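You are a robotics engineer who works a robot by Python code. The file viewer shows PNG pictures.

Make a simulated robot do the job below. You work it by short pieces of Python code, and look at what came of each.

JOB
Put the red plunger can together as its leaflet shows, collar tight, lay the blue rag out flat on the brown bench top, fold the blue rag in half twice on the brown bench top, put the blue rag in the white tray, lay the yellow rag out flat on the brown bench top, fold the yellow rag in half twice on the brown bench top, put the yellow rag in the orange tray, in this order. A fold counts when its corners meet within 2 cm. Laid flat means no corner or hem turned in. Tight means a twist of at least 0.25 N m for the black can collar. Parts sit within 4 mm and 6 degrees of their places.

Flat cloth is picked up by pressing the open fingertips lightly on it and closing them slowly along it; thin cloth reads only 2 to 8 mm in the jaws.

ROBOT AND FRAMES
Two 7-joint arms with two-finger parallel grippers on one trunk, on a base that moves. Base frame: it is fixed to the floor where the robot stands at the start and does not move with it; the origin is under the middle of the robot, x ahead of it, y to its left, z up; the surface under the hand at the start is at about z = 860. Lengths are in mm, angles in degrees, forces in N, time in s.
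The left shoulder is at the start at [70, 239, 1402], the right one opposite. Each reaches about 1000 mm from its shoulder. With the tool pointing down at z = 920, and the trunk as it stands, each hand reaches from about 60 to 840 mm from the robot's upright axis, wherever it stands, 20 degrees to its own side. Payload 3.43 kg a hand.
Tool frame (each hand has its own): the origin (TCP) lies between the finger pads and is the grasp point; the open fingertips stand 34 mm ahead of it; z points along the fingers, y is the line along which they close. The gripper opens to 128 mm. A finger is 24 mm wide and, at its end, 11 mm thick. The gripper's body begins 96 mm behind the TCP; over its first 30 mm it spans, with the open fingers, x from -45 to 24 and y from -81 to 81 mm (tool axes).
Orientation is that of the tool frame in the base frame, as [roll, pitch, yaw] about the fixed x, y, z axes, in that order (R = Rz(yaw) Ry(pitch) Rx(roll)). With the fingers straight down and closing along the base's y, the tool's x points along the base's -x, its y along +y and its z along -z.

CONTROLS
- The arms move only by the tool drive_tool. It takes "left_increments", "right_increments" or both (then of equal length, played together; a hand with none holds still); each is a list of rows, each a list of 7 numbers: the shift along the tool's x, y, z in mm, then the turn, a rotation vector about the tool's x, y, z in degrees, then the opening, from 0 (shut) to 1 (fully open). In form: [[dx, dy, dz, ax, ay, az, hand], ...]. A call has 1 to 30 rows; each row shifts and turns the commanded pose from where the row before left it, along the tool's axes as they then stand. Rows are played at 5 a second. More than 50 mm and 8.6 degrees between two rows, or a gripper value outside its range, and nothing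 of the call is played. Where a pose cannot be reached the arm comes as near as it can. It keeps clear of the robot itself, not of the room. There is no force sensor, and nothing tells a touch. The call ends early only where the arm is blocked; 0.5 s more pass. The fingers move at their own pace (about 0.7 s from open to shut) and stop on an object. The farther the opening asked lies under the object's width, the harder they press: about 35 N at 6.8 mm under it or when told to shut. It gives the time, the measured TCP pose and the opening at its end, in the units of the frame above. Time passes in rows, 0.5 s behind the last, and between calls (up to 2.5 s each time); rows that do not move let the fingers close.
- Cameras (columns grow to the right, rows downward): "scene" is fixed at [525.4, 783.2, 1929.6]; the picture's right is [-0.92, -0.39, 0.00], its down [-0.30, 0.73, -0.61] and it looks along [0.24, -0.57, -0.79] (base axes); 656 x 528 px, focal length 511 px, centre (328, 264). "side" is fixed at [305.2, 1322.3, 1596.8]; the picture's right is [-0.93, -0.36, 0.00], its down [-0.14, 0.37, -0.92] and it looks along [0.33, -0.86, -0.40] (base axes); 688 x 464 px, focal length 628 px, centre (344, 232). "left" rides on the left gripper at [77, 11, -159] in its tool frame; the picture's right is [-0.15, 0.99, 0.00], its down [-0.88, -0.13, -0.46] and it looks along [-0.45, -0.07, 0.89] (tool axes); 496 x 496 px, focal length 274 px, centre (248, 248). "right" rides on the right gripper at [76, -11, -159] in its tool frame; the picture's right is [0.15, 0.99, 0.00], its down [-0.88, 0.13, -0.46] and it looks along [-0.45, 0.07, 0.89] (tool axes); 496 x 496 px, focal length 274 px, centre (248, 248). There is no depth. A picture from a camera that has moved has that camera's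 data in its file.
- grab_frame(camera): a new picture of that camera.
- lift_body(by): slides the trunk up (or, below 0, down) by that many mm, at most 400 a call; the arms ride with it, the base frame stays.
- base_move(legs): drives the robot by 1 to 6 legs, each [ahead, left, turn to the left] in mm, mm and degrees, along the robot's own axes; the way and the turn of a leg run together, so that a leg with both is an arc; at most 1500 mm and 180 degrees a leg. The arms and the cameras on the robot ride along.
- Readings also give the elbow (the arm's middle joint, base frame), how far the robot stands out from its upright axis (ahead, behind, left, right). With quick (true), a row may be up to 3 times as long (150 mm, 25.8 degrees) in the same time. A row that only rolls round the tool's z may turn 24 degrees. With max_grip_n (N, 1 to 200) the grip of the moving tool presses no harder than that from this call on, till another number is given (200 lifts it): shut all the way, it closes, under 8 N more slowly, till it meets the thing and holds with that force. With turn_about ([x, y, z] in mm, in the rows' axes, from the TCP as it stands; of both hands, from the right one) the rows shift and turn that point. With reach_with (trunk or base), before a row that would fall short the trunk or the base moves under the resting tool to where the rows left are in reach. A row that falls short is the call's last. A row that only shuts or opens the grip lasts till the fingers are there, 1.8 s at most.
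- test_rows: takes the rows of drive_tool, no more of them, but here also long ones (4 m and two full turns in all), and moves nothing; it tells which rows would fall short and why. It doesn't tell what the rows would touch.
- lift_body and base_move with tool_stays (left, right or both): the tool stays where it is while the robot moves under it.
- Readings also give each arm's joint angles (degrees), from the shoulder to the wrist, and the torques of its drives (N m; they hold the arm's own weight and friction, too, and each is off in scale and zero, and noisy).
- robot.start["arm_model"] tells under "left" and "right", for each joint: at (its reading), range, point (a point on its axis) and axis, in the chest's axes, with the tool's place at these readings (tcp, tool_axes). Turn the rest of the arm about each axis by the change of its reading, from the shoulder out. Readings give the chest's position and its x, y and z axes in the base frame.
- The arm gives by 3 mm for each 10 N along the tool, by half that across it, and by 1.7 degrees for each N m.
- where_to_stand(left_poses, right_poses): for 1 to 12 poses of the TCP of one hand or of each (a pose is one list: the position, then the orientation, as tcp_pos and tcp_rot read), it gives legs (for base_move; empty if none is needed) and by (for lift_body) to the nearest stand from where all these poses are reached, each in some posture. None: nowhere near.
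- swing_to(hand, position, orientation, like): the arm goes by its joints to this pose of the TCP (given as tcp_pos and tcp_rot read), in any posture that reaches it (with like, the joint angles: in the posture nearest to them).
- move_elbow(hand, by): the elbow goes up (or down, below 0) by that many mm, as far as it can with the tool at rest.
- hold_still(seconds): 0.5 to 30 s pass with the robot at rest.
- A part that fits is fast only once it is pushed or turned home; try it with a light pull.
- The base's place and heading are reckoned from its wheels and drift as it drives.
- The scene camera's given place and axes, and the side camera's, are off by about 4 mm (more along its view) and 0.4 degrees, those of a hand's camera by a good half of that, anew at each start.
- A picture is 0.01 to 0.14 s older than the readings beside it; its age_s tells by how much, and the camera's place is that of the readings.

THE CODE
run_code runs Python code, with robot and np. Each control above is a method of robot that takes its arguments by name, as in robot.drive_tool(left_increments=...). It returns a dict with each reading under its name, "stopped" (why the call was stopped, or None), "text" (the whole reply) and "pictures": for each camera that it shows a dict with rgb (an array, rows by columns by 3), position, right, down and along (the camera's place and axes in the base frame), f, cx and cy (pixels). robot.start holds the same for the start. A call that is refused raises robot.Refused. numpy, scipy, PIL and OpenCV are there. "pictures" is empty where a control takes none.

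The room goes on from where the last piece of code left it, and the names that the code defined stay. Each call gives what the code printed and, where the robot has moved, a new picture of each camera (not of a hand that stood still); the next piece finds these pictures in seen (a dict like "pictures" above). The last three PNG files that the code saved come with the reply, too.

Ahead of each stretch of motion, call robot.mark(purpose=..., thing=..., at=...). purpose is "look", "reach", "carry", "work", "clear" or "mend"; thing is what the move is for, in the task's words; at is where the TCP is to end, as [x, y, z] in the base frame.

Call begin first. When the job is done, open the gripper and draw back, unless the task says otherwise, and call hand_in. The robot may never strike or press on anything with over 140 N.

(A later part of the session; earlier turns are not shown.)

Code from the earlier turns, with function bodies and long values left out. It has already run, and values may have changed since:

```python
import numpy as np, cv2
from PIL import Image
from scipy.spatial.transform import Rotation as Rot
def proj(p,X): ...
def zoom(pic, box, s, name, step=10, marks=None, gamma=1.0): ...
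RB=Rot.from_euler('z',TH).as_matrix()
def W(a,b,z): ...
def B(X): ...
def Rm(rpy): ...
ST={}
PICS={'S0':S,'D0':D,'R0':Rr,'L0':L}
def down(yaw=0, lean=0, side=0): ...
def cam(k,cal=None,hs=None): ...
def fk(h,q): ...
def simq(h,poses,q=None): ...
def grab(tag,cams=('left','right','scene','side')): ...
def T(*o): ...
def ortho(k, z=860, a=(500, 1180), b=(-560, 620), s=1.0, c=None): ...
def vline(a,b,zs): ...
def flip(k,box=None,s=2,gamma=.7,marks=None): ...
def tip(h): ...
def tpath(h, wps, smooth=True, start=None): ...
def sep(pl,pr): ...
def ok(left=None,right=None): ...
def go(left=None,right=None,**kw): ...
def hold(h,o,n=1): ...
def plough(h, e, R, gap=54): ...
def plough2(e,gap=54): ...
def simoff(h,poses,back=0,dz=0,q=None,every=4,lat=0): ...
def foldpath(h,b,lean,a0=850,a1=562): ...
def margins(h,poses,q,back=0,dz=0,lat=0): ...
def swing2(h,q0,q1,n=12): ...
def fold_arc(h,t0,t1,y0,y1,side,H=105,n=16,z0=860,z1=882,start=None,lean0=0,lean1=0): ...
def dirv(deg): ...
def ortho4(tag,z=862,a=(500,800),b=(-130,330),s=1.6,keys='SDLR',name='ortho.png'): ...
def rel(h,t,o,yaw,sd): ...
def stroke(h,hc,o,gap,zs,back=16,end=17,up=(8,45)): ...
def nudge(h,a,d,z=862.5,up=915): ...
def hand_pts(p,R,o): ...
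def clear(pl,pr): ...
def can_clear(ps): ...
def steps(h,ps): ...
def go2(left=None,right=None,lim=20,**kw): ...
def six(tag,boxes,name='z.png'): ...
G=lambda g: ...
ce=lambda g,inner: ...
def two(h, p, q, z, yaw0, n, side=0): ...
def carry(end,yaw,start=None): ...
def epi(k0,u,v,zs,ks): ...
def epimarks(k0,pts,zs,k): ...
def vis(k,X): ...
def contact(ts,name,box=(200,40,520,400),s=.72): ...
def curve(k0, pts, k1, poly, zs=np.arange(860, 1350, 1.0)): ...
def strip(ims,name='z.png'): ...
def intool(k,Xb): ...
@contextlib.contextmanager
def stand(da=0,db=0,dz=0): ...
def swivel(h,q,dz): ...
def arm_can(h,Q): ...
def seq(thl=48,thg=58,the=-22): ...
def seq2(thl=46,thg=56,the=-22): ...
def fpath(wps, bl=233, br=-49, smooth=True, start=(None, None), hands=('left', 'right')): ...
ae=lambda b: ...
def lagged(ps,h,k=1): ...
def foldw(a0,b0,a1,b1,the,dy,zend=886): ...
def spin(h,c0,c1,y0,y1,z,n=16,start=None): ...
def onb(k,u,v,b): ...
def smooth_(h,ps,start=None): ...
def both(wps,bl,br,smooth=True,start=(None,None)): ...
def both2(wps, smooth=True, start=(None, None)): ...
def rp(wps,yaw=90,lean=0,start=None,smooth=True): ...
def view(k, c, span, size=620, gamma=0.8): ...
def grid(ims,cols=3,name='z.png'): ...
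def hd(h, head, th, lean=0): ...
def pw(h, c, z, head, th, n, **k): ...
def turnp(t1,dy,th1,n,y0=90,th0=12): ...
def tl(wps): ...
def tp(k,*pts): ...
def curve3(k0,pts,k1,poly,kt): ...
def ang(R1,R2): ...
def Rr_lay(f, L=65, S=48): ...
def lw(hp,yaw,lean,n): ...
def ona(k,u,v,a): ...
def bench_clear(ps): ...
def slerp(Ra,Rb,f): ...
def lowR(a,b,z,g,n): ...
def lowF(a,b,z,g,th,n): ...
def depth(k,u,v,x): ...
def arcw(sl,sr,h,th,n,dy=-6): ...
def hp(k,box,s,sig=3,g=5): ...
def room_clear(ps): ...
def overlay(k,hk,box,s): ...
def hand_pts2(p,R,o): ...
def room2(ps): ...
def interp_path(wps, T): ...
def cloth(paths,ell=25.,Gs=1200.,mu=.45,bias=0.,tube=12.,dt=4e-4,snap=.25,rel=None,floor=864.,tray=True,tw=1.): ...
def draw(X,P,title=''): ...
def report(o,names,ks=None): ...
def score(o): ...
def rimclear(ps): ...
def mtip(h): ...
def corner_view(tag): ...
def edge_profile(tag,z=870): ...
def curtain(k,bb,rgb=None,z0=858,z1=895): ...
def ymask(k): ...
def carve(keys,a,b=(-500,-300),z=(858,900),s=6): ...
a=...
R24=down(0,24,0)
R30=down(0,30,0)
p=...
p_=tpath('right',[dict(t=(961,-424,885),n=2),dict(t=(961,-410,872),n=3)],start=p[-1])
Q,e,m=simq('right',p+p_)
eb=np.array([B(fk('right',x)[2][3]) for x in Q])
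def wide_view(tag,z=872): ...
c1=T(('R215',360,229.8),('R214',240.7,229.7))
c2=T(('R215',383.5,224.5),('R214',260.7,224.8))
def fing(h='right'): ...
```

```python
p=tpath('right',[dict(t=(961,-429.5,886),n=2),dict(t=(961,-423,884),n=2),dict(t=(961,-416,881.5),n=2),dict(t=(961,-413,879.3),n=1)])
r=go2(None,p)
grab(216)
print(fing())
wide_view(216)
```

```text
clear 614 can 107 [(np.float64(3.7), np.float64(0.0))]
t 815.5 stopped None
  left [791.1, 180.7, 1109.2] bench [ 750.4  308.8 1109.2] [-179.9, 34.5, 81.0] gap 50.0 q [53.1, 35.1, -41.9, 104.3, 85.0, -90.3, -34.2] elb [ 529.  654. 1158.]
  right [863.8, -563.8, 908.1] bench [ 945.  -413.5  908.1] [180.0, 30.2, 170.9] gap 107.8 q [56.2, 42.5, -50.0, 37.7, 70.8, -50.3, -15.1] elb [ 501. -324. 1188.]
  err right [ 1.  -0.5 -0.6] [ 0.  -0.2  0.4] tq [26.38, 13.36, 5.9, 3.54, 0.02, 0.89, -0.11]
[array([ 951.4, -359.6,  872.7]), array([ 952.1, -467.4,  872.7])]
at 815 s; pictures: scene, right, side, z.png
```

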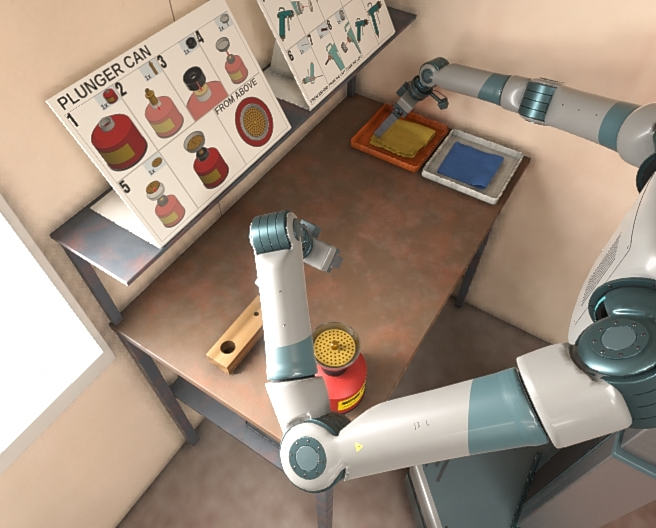

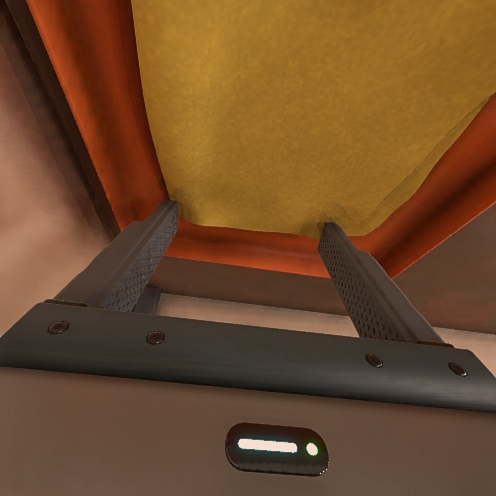

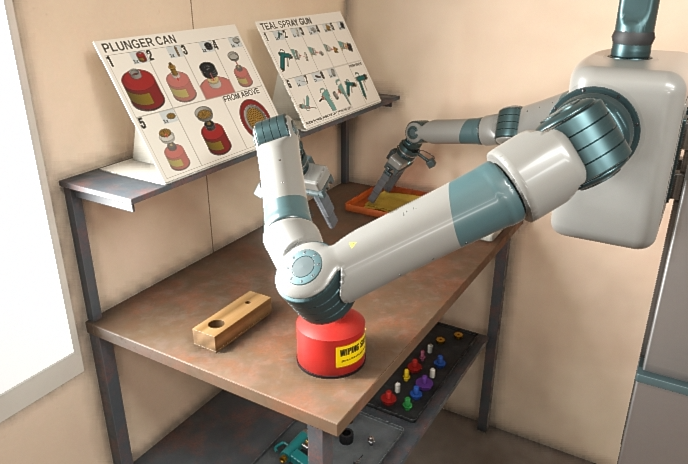

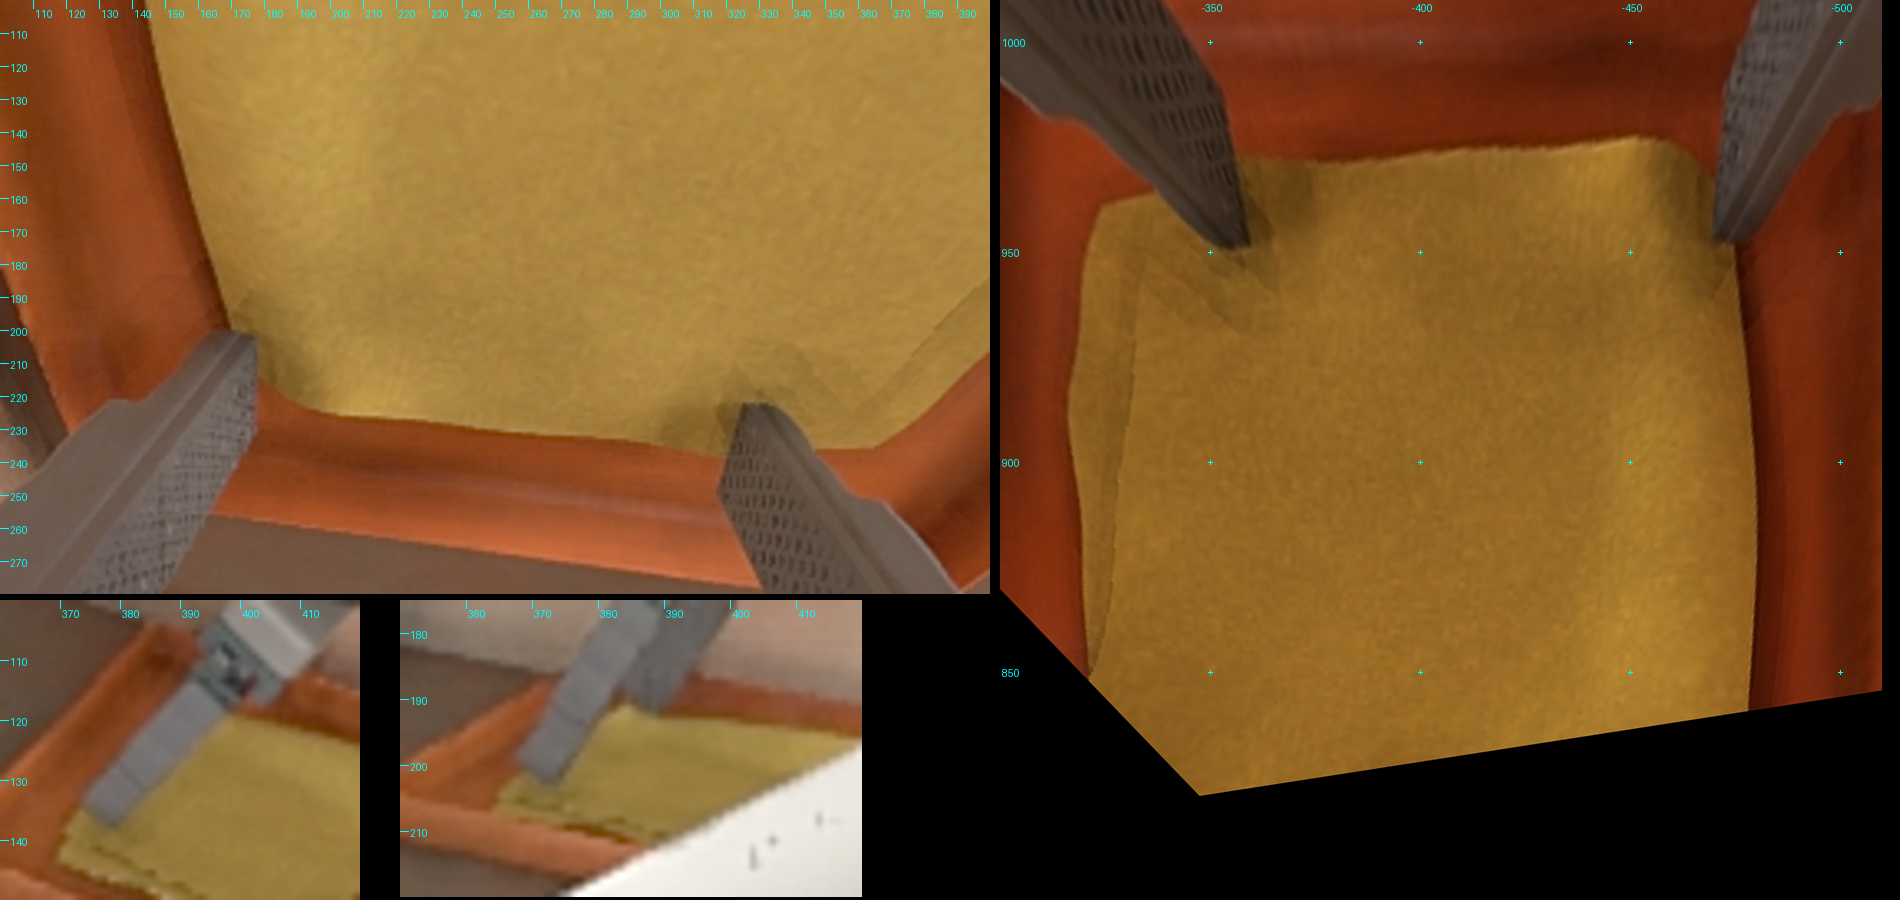

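```python
p=tpath('right',[dict(t=(961,-411,876),n=2),dict(t=(961,-411,872.5),n=2)])
r=go2(None,p)
grab(217);print(fing())
p=lagged(tpath('right',[dict(t=(961,-405,872.5),o=G(120),n=3)],smooth=False),'right')
r=go2(None,p)
grab(218);print(fing())
a=Image.new('RGB',(1900,820))
for i,t in enumerate((217,218)): a.paste(ortho('R%d'%t,869,a=(820,1010),b=(-510,-300),s=4.3),(i*950,0))
a.save('z.png')
```

```text
clear 612 can 107 [(np.float64(1.9), np.float64(0.0))]
t 816.7 stopped None
  left [790.8, 181.1, 1109.4] bench [ 750.1  309.1 1109.4] [-179.9, 34.5, 81.0] gap 50.0 q [53.1, 35.1, -41.9, 104.2, 85.0, -90.3, -34.2] elb [ 529.  654. 1158.]
  right [864.1, -563.5, 903.9] bench [ 945.3 -413.2  903.9] [180.0, 30.3, 170.9] gap 107.8 q [56.0, 42.0, -49.9, 37.0, 70.8, -49.8, -15.4] elb [ 506. -318. 1185.]
  err right [ 1.3 -2.2  2. ] [ 0.  -0.3  0.4] tq [23.89, 12.2, 4.0, 2.72, 0.02, 0.3, 0.0]
[array([ 951.7, -359.2,  868.5]), array([ 952.4, -467. ,  868.5])]
clear 607 can 107 [(np.float64(2.0), np.float64(0.0))]
t 818.0 stopped None
  left [790.9, 180.9, 1109.3] bench [ 750.2  309.  1109.3] [-179.9, 34.5, 81.0] gap 50.0 q [53.1, 35.0, -42.0, 104.2, 85.0, -90.3, -34.2] elb [ 529.  654. 1158.]
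  right [865.4, -556.5, 902.5] bench [ 945.4 -406.   902.5] [179.5, 30.3, 170.3] gap 120.3 q [55.4, 42.3, -49.8, 38.7, 70.4, -49.9, -13.7] elb [ 502. -320. 1186.]
  err right [ 1.4 -1.   0.6] [ 0.43 -0.3   0.05] tq [22.67, 12.71, 3.8, 3.25, -0.17, 0.04, -0.22]
[array([ 952.1, -345.6,  867.5]), array([ 952.2, -465.9,  866.6])]
at 818 s; pictures: scene, right, side, z.png
```

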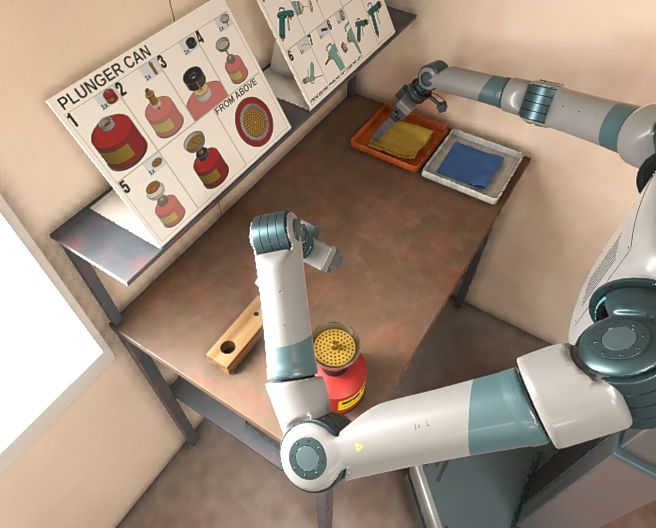

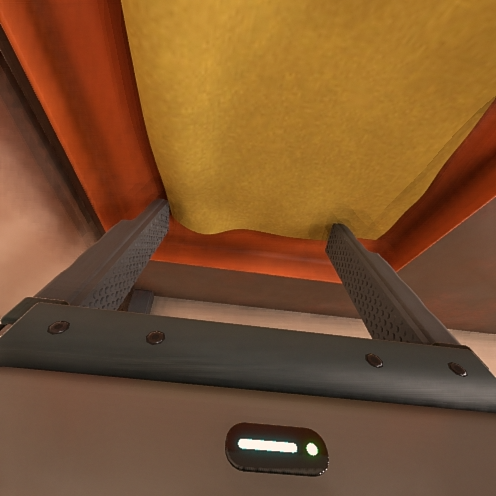

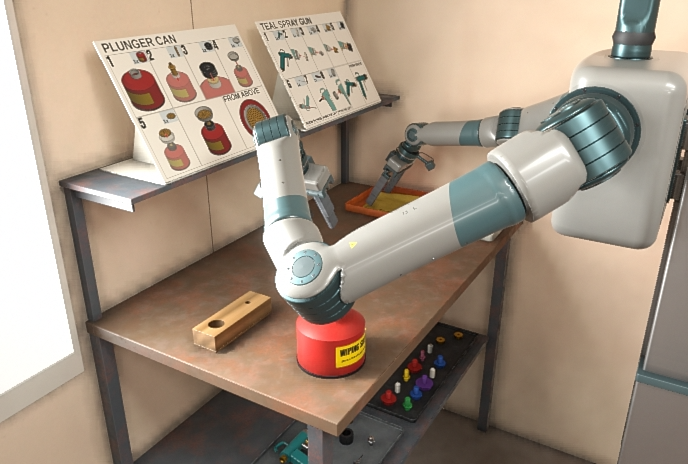

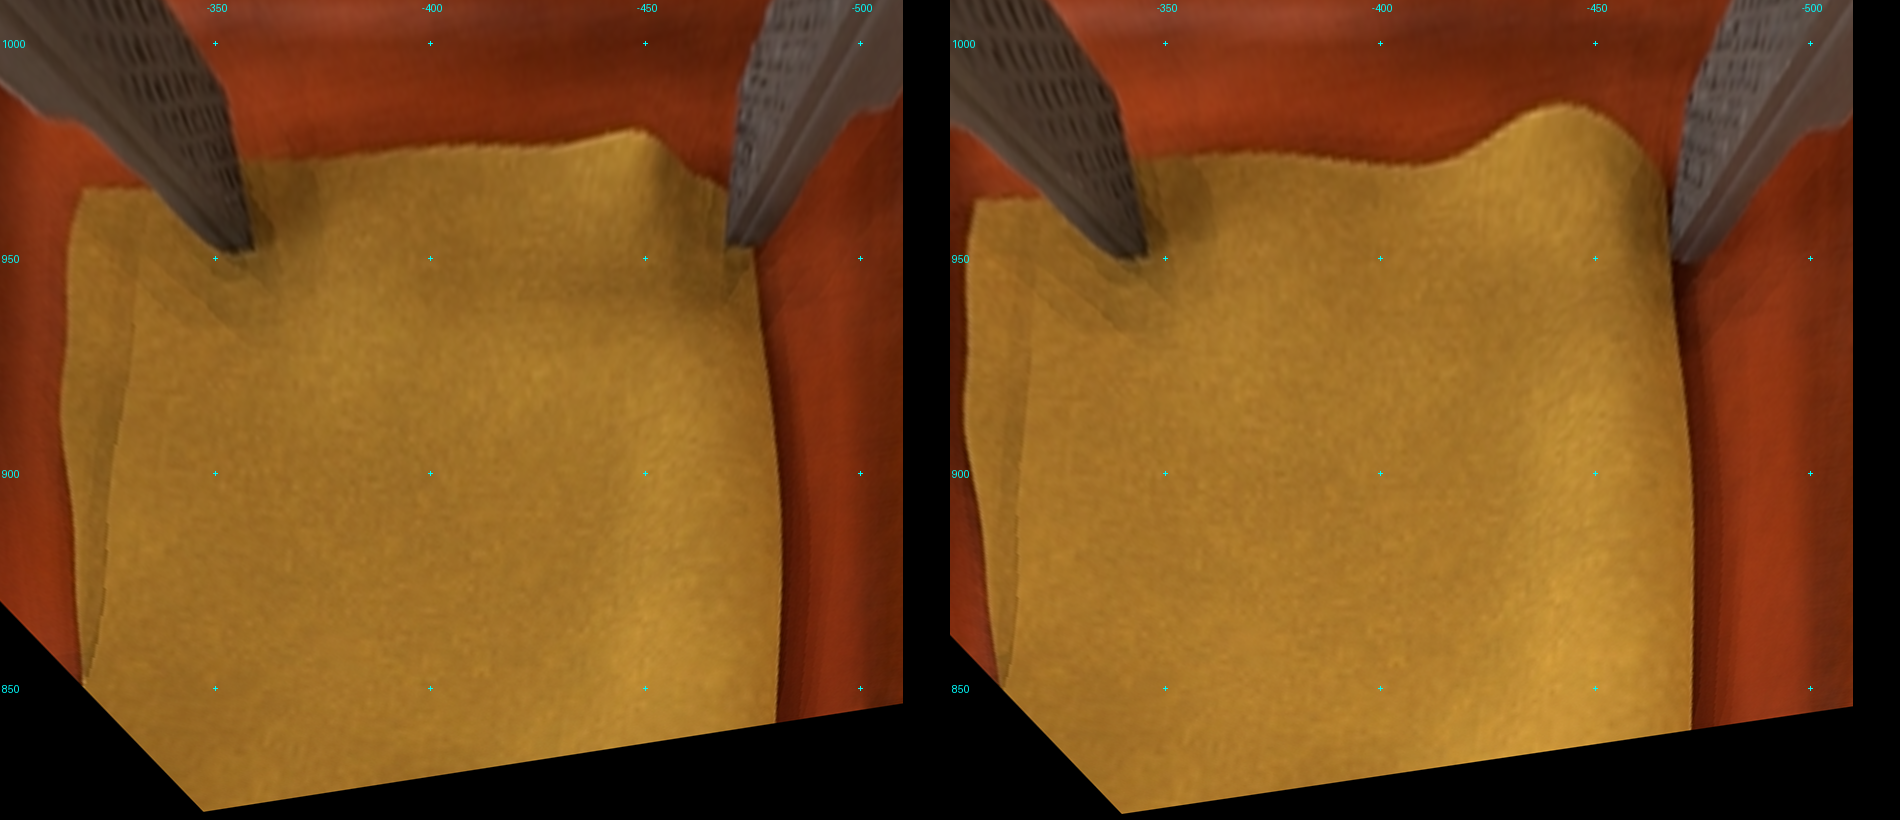

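```python
RB_=down(-7,20,0)
p=lagged(tpath('right',[dict(t=(960,-406,892),n=2),dict(t=(955,-375,903),R=down(-3,25,0),o=G(80),n=2),dict(t=(951,-343,893),R=RB_,o=G(50),n=3)]),'right')
p_=tpath('right',[dict(t=(953,-368,872),n=3)],start=p[-1])
Q,e,m=simq('right',p+p_);print(round(e,1),m,Q[:,3].round(),room2(p+p_))
assert min(room2(p+p_)[0])>12 and ok(None,p+p_) and e<1
robot.mark(purpose='mend',thing='yellow rag: top layer edge, to bring its corner to the others',at=[float(x) for x in p[-1][0]])
r=go2(None,p)
grab(219);print(fing())
a=Image.new('RGB',(1900,1200))
a.paste(zoom(PICS['R219'],(180,140,330,260),6.6,None,gamma=.7),(0,0))
a.paste(ortho('R219',870,a=(810,1010),b=(-495,-285),s=4.2),(1000,0))
a.paste(zoom(PICS['S219'],(355,105,425,160),7,None,gamma=.7),(0,810))
a.paste(zoom(PICS['D219'],(350,175,420,220),8,None,gamma=.7),(500,840))
a.save('z.png')
```

```text
0.2 [110.  60.  91.  34.  95.  51. 159.] [39. 41. 43. 46. 47. 47. 47. 46. 46. 45. 42. 38. 36.] ([86, 82, 74, 63, 56, 51, 46, 44, 44, 45, 46, 48, 49], 62)
clear 534 can 107 [(np.float64(17.1), np.float64(2.9))]
t 820.1 stopped None
  left [791.2, 180.9, 1109.3] bench [ 750.5  309.  1109.3] [-179.9, 34.5, 81.0] gap 50.0 q [53.1, 35.1, -41.9, 104.3, 85.1, -90.3, -34.1] elb [ 529.  654. 1158.]
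  right [871.4, -492.4, 925.1] bench [ 940.7 -341.8  925.1] [179.8, 20.1, 163.8] gap 49.6 q [59.8, 41.1, -57.0, 47.9, 62.6, -63.5, 9.0] elb [ 522. -312. 1200.]
  err right [ 1.3 -0.2  0.2] [ 0.17 -0.12  0.37] tq [28.87, 11.43, 6.35, 3.2, -0.08, 0.57, 0.01]
[array([ 944. , -317.1,  889.1]), array([ 938.3, -366.4,  889. ])]
at 820 s; pictures: scene, right, side, z.png
```

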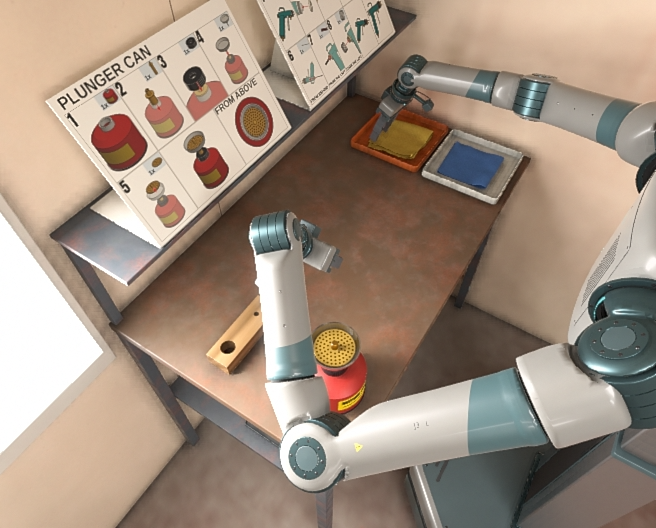

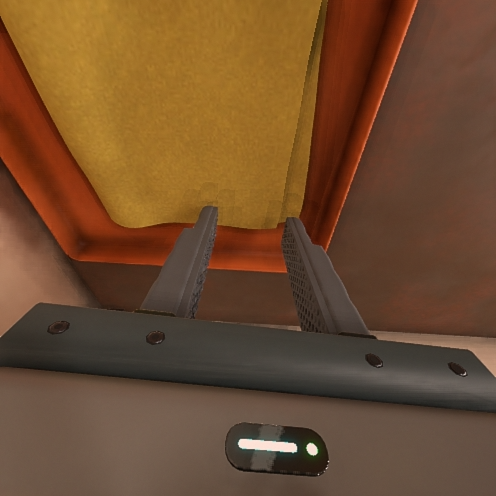

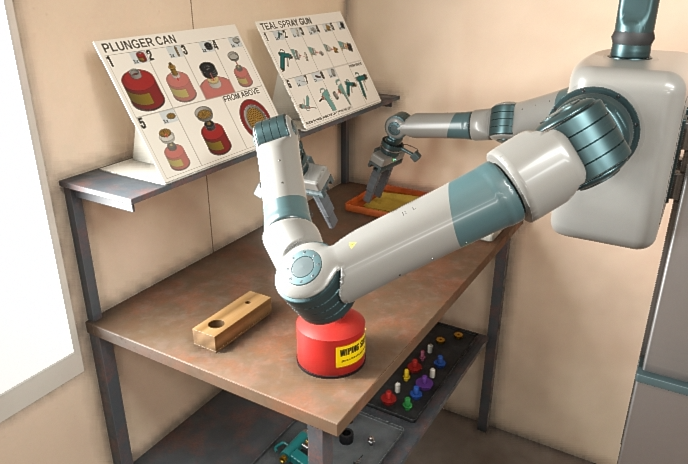

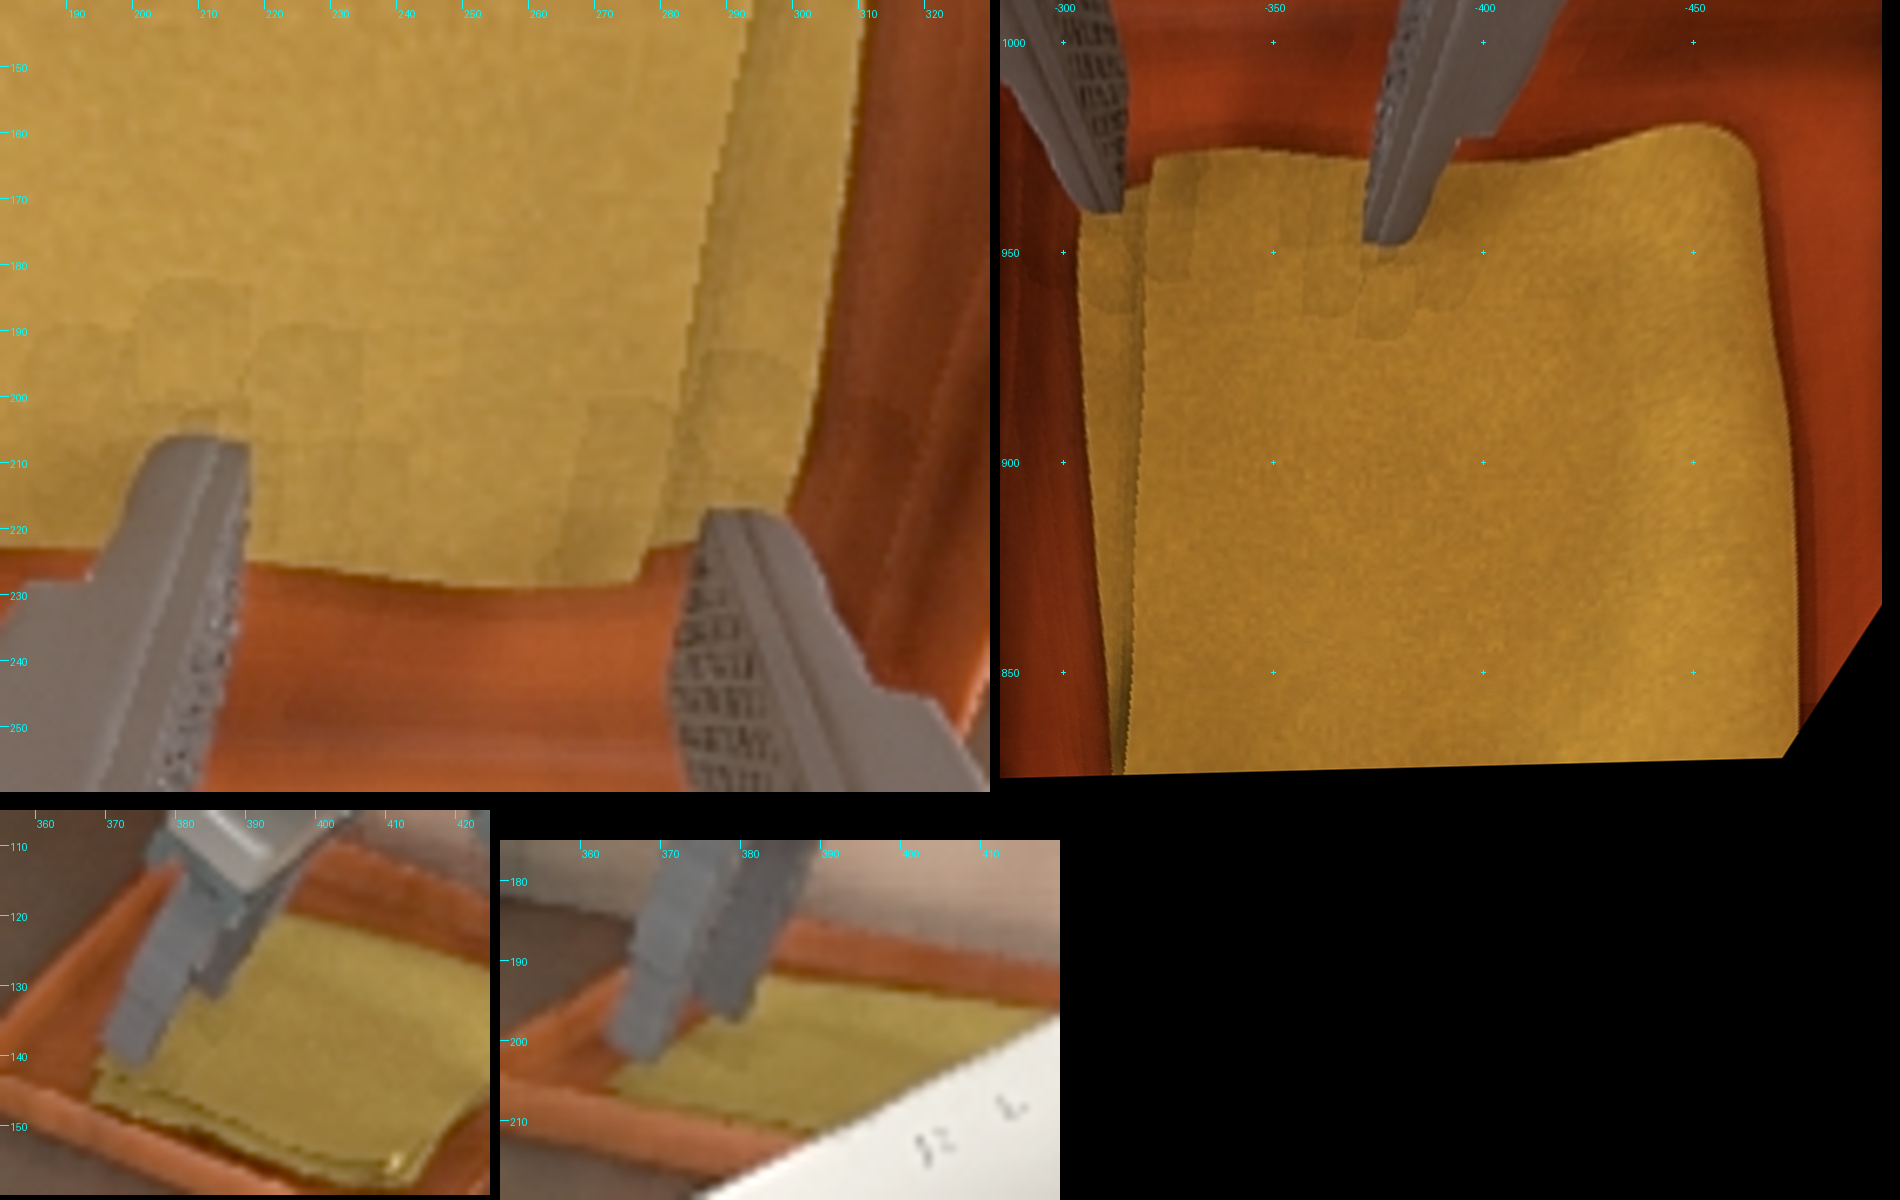

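```python
def pins(Rr,g,dz,yaw=-5,lean=20,n=2,o=None,off=(1.3,-.4,0)):
    # Rr: lowest inner corner of the right finger; the left one is g away and dz higher
    t=np.degrees(np.arcsin(dz/g)) if g>0 else 0
    Rw=RB@Rot.from_euler('z',yaw,degrees=True).as_matrix()@Rot.from_euler('x',t,degrees=True).as_matrix()@RB.T
    R=Rw@down(0,lean,0)
    tp=W(*(np.array(Rr,float)-off))+R@np.array([-12,g/2,0])
    return dict(p=tp,R=R,o=G(g) if o is None else o,n=n)
RP=(942,-365,867.3)
p=tpath('right',[pins((942,-365,875),50,1.8,n=2),pins(RP,50,1.8,n=3)])
r=go2(None,p)
grab(220);print(fing())
def mid_view(tag,z=869.5):
    a=Image.new('RGB',(1900,1200))
    a.paste(zoom(PICS['R%d'%tag],(180,140,330,260),6.6,None,gamma=.7),(0,0))
    a.paste(ortho('R%d'%tag,z,a=(860,1000),b=(-430,-285),s=6),(1000,0))
    a.paste(zoom(PICS['S%d'%tag],(355,115,415,160),8.5,None,gamma=.7),(0,810))
    a.paste(zoom(PICS['D%d'%tag],(350,180,410,218),9.4,None,gamma=.7),(530,840))
    a.save('z.png')
mid_view(220)
```

```text
clear 536 can 107 [(np.float64(6.7), np.float64(1.4))]
t 821.5 stopped None
  left [790.8, 181.3, 1109.5] bench [ 750.   309.3 1109.5] [-179.9, 34.5, 81.0] gap 50.0 q [53.1, 35.1, -41.9, 104.3, 85.0, -90.3, -34.1] elb [ 529.  654. 1158.]
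  right [874.6, -493.4, 905.2] bench [ 944.  -342.3  905.2] [177.8, 19.8, 164.8] gap 49.7 q [59.6, 38.5, -55.4, 41.0, 65.6, -61.4, 1.6] elb [ 532. -297. 1197.]
  err right [ 1.6 -1.3  1. ] [0.02 0.19 0.05] tq [27.18, 10.93, 4.65, 2.96, -0.13, 0.59, -0.04]
[array([ 946.5, -316.3,  870.1]), array([ 942.2, -365.7,  868.3])]
at 822 s; pictures: scene, right, side, z.png
```

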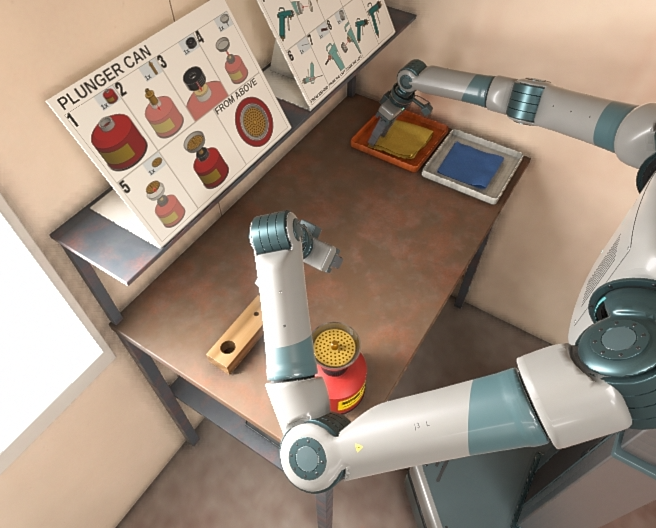

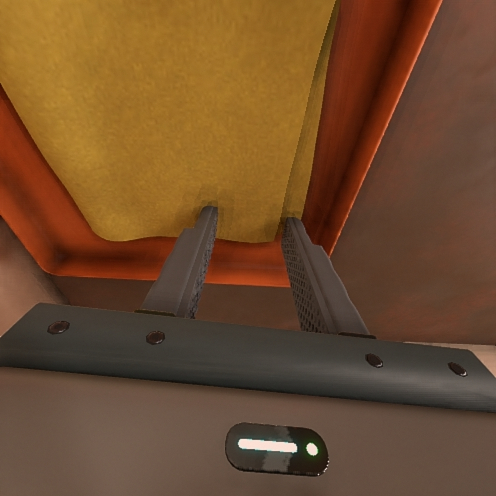

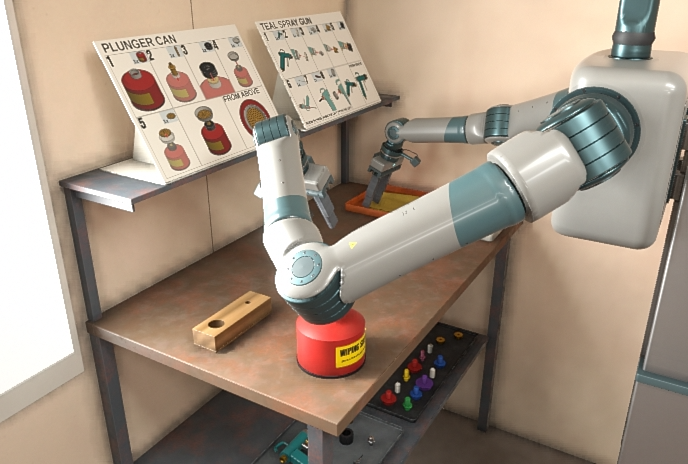

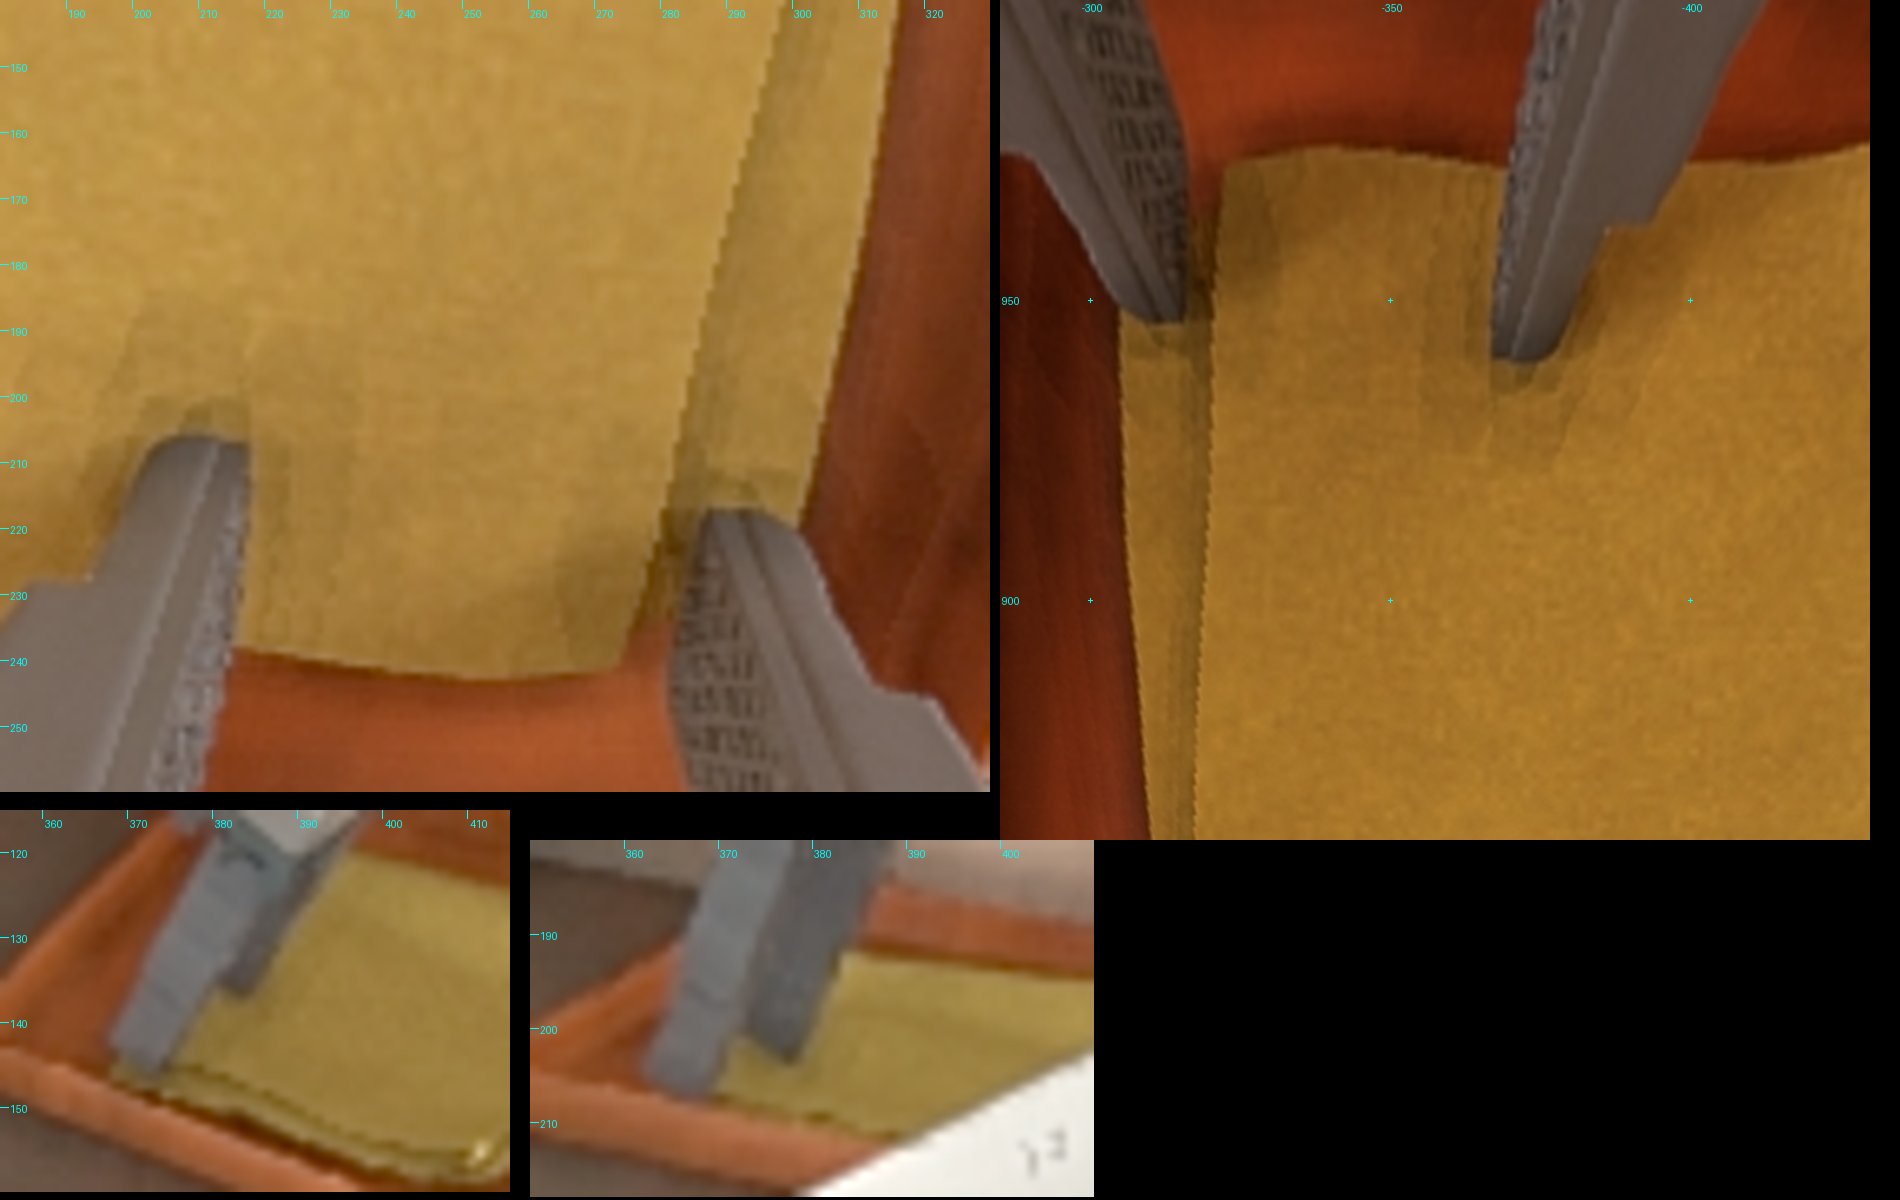

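```python
print(T(('R219',276.5,228),('R220',273.5,241)))
p=lagged(tpath('right',[pins(RP,46,1.2,n=1),pins(RP,42,1.2,n=1),pins(RP,38.5,1.2,n=1),pins(RP,35,1.6,n=1)],smooth=False),'right')
r=go2(None,p)
grab(221);print(fing())
mid_view(221)
```

```text
(array([ 983.5, -320.4,  858.1]), [0.3, 0.3])
clear 543 can 107 [(np.float64(2.3), np.float64(0.8))]
t 823.2 stopped None
  left [790.7, 181.3, 1109.2] bench [ 749.9  309.3 1109.2] [-179.9, 34.5, 81.0] gap 50.0 q [53.1, 35.1, -41.9, 104.3, 85.1, -90.3, -34.1] elb [ 531.  657. 1158.]
  right [871.9, -500.2, 905.0] bench [ 942.5 -349.4  905. ] [177.4, 20.2, 164.9] gap 34.4 q [59.5, 38.7, -54.8, 39.9, 66.3, -60.9, -0.1] elb [ 529. -295. 1194.]
  err right [ 0.8 -0.6  0.9] [-0.2  -0.2   0.29] tq [25.48, 12.04, 4.08, 2.96, -0.17, 0.39, 0.0]
[array([ 944.5, -330.8,  869.7]), array([ 941.7, -365.1,  868.2])]
at 823 s; pictures: scene, right, side, z.png
```

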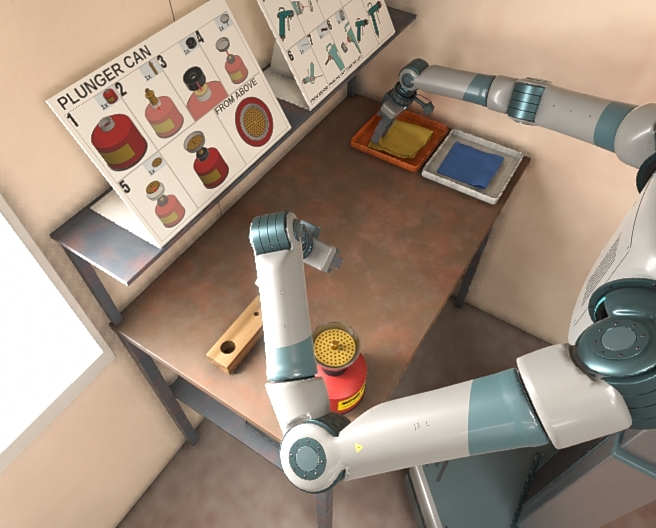

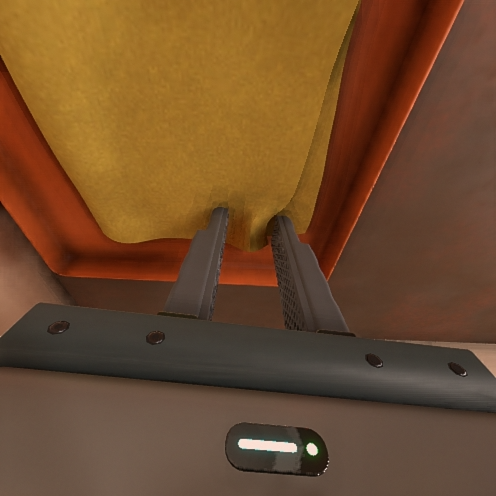

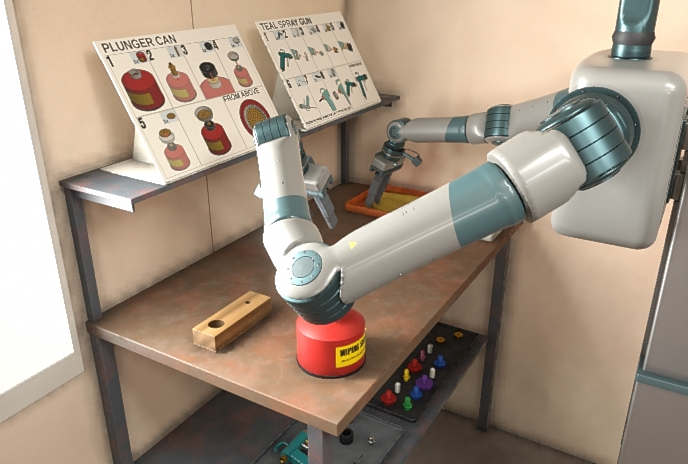

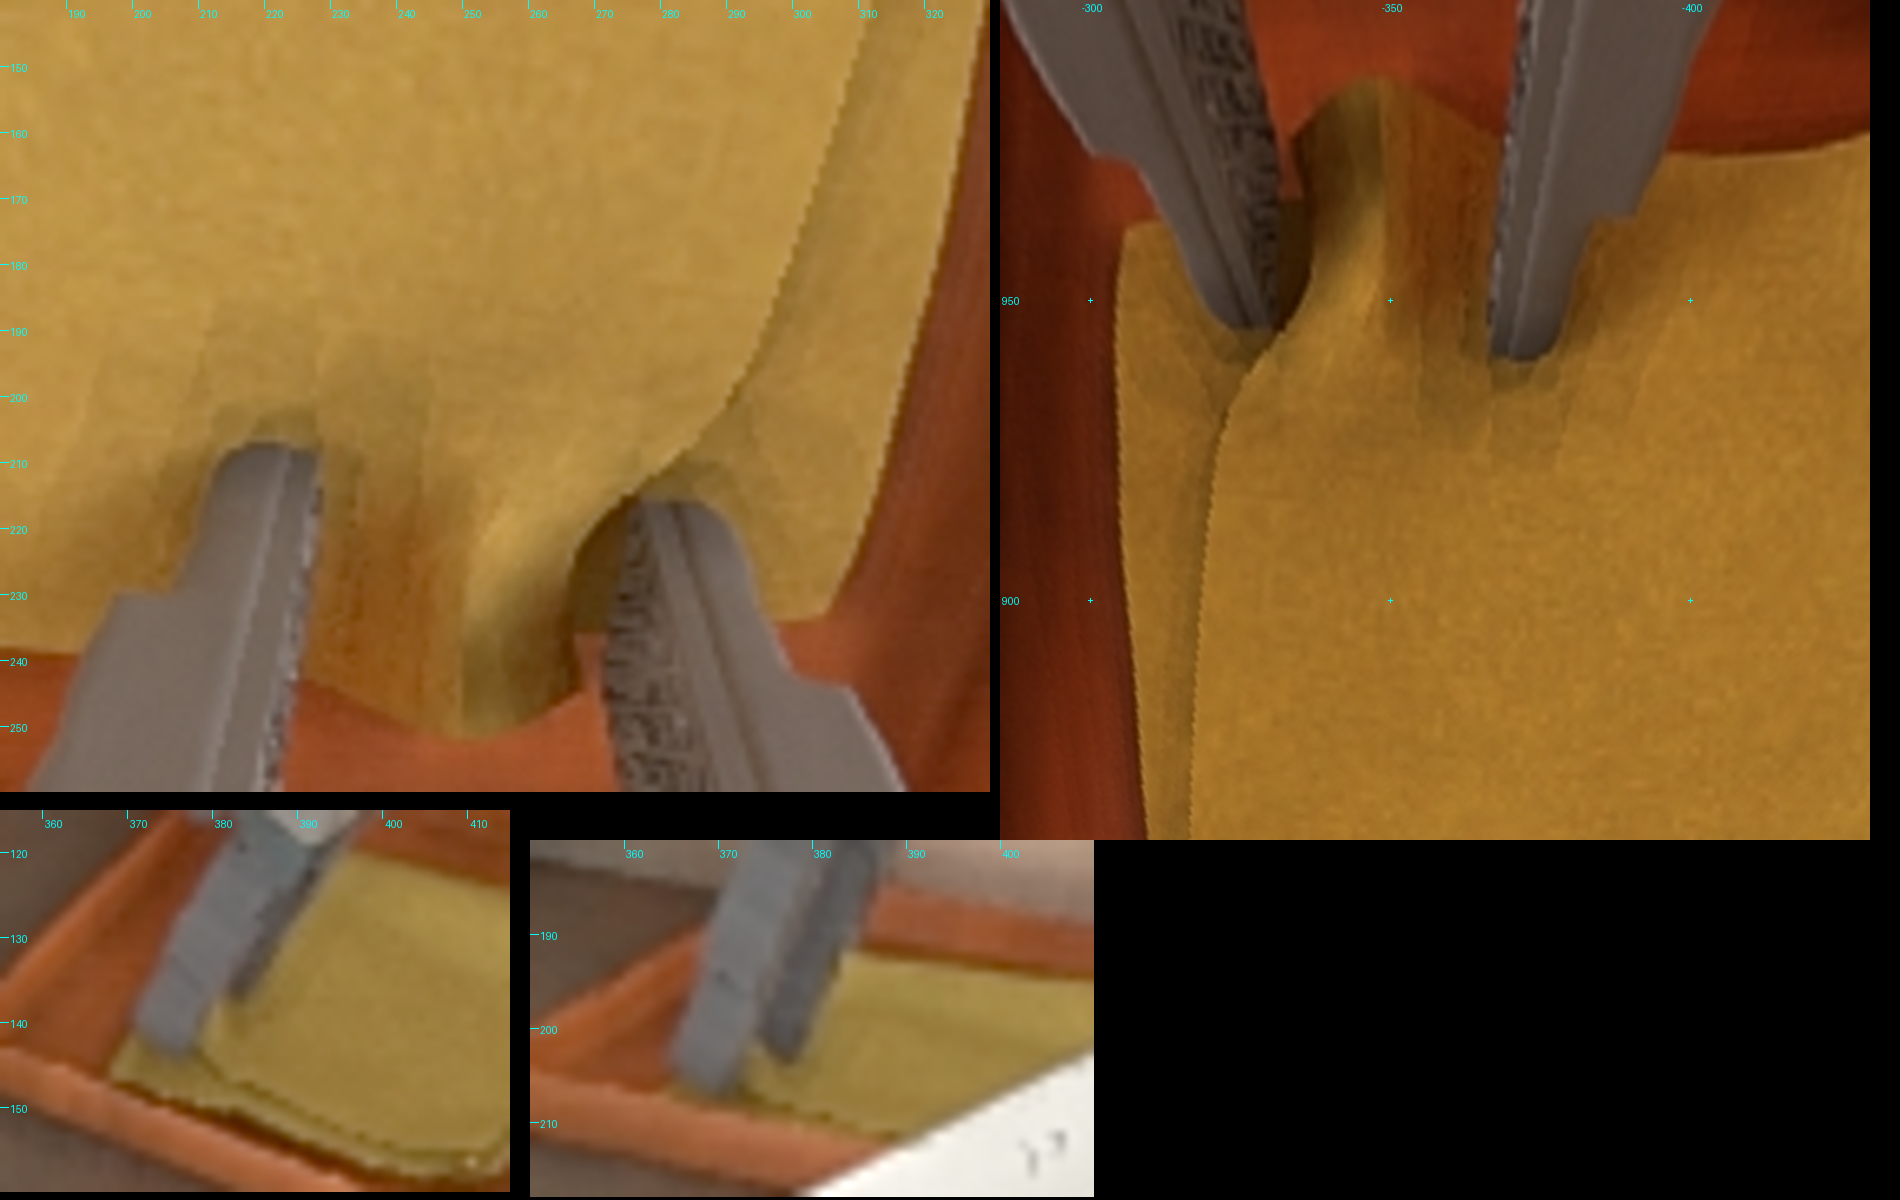

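```python
def rpz(z): return (942,-365,z)
w=[pins(RP,29,1.7,n=1),pins(RP,23,1.6,n=1),pins(RP,17,1.3,n=1),pins(rpz(868),11,.8,n=1),pins(rpz(870),5,.3,n=1),pins(rpz(871),2,.1,n=1,o=0.),dict(n=2)]
p=lagged(tpath('right',w,smooth=False),'right')
r=go2(None,p)
grab(222);print(fing())
mid_view(222)
```

```text
clear 557 can 107 [(np.float64(3.5), np.float64(0.7))]
t 825.8 stopped None
  left [790.9, 181.0, 1109.3] bench [ 750.2  309.1 1109.3] [-179.9, 34.5, 81.0] gap 50.0 q [53.1, 35.1, -41.9, 104.4, 85.1, -90.3, -34.1] elb [ 528.  654. 1159.]
  right [867.2, -515.9, 906.3] bench [ 940.5 -365.7  906.3] [176.8, 20.0, 164.9] gap 2.5 q [60.2, 38.5, -53.6, 36.0, 67.9, -60.9, -4.6] elb [ 532. -299. 1198.]
  err right [ 0.2 -0.3 -0.8] [ 0.14 -0.04  0.49] tq [27.96, 11.92, 5.13, 3.59, -0.08, 0.57, -0.05]
[array([ 941.1, -362.6,  870.4]), array([ 940.9, -365.1,  870.2])]
at 826 s; pictures: scene, right, side, z.png
```

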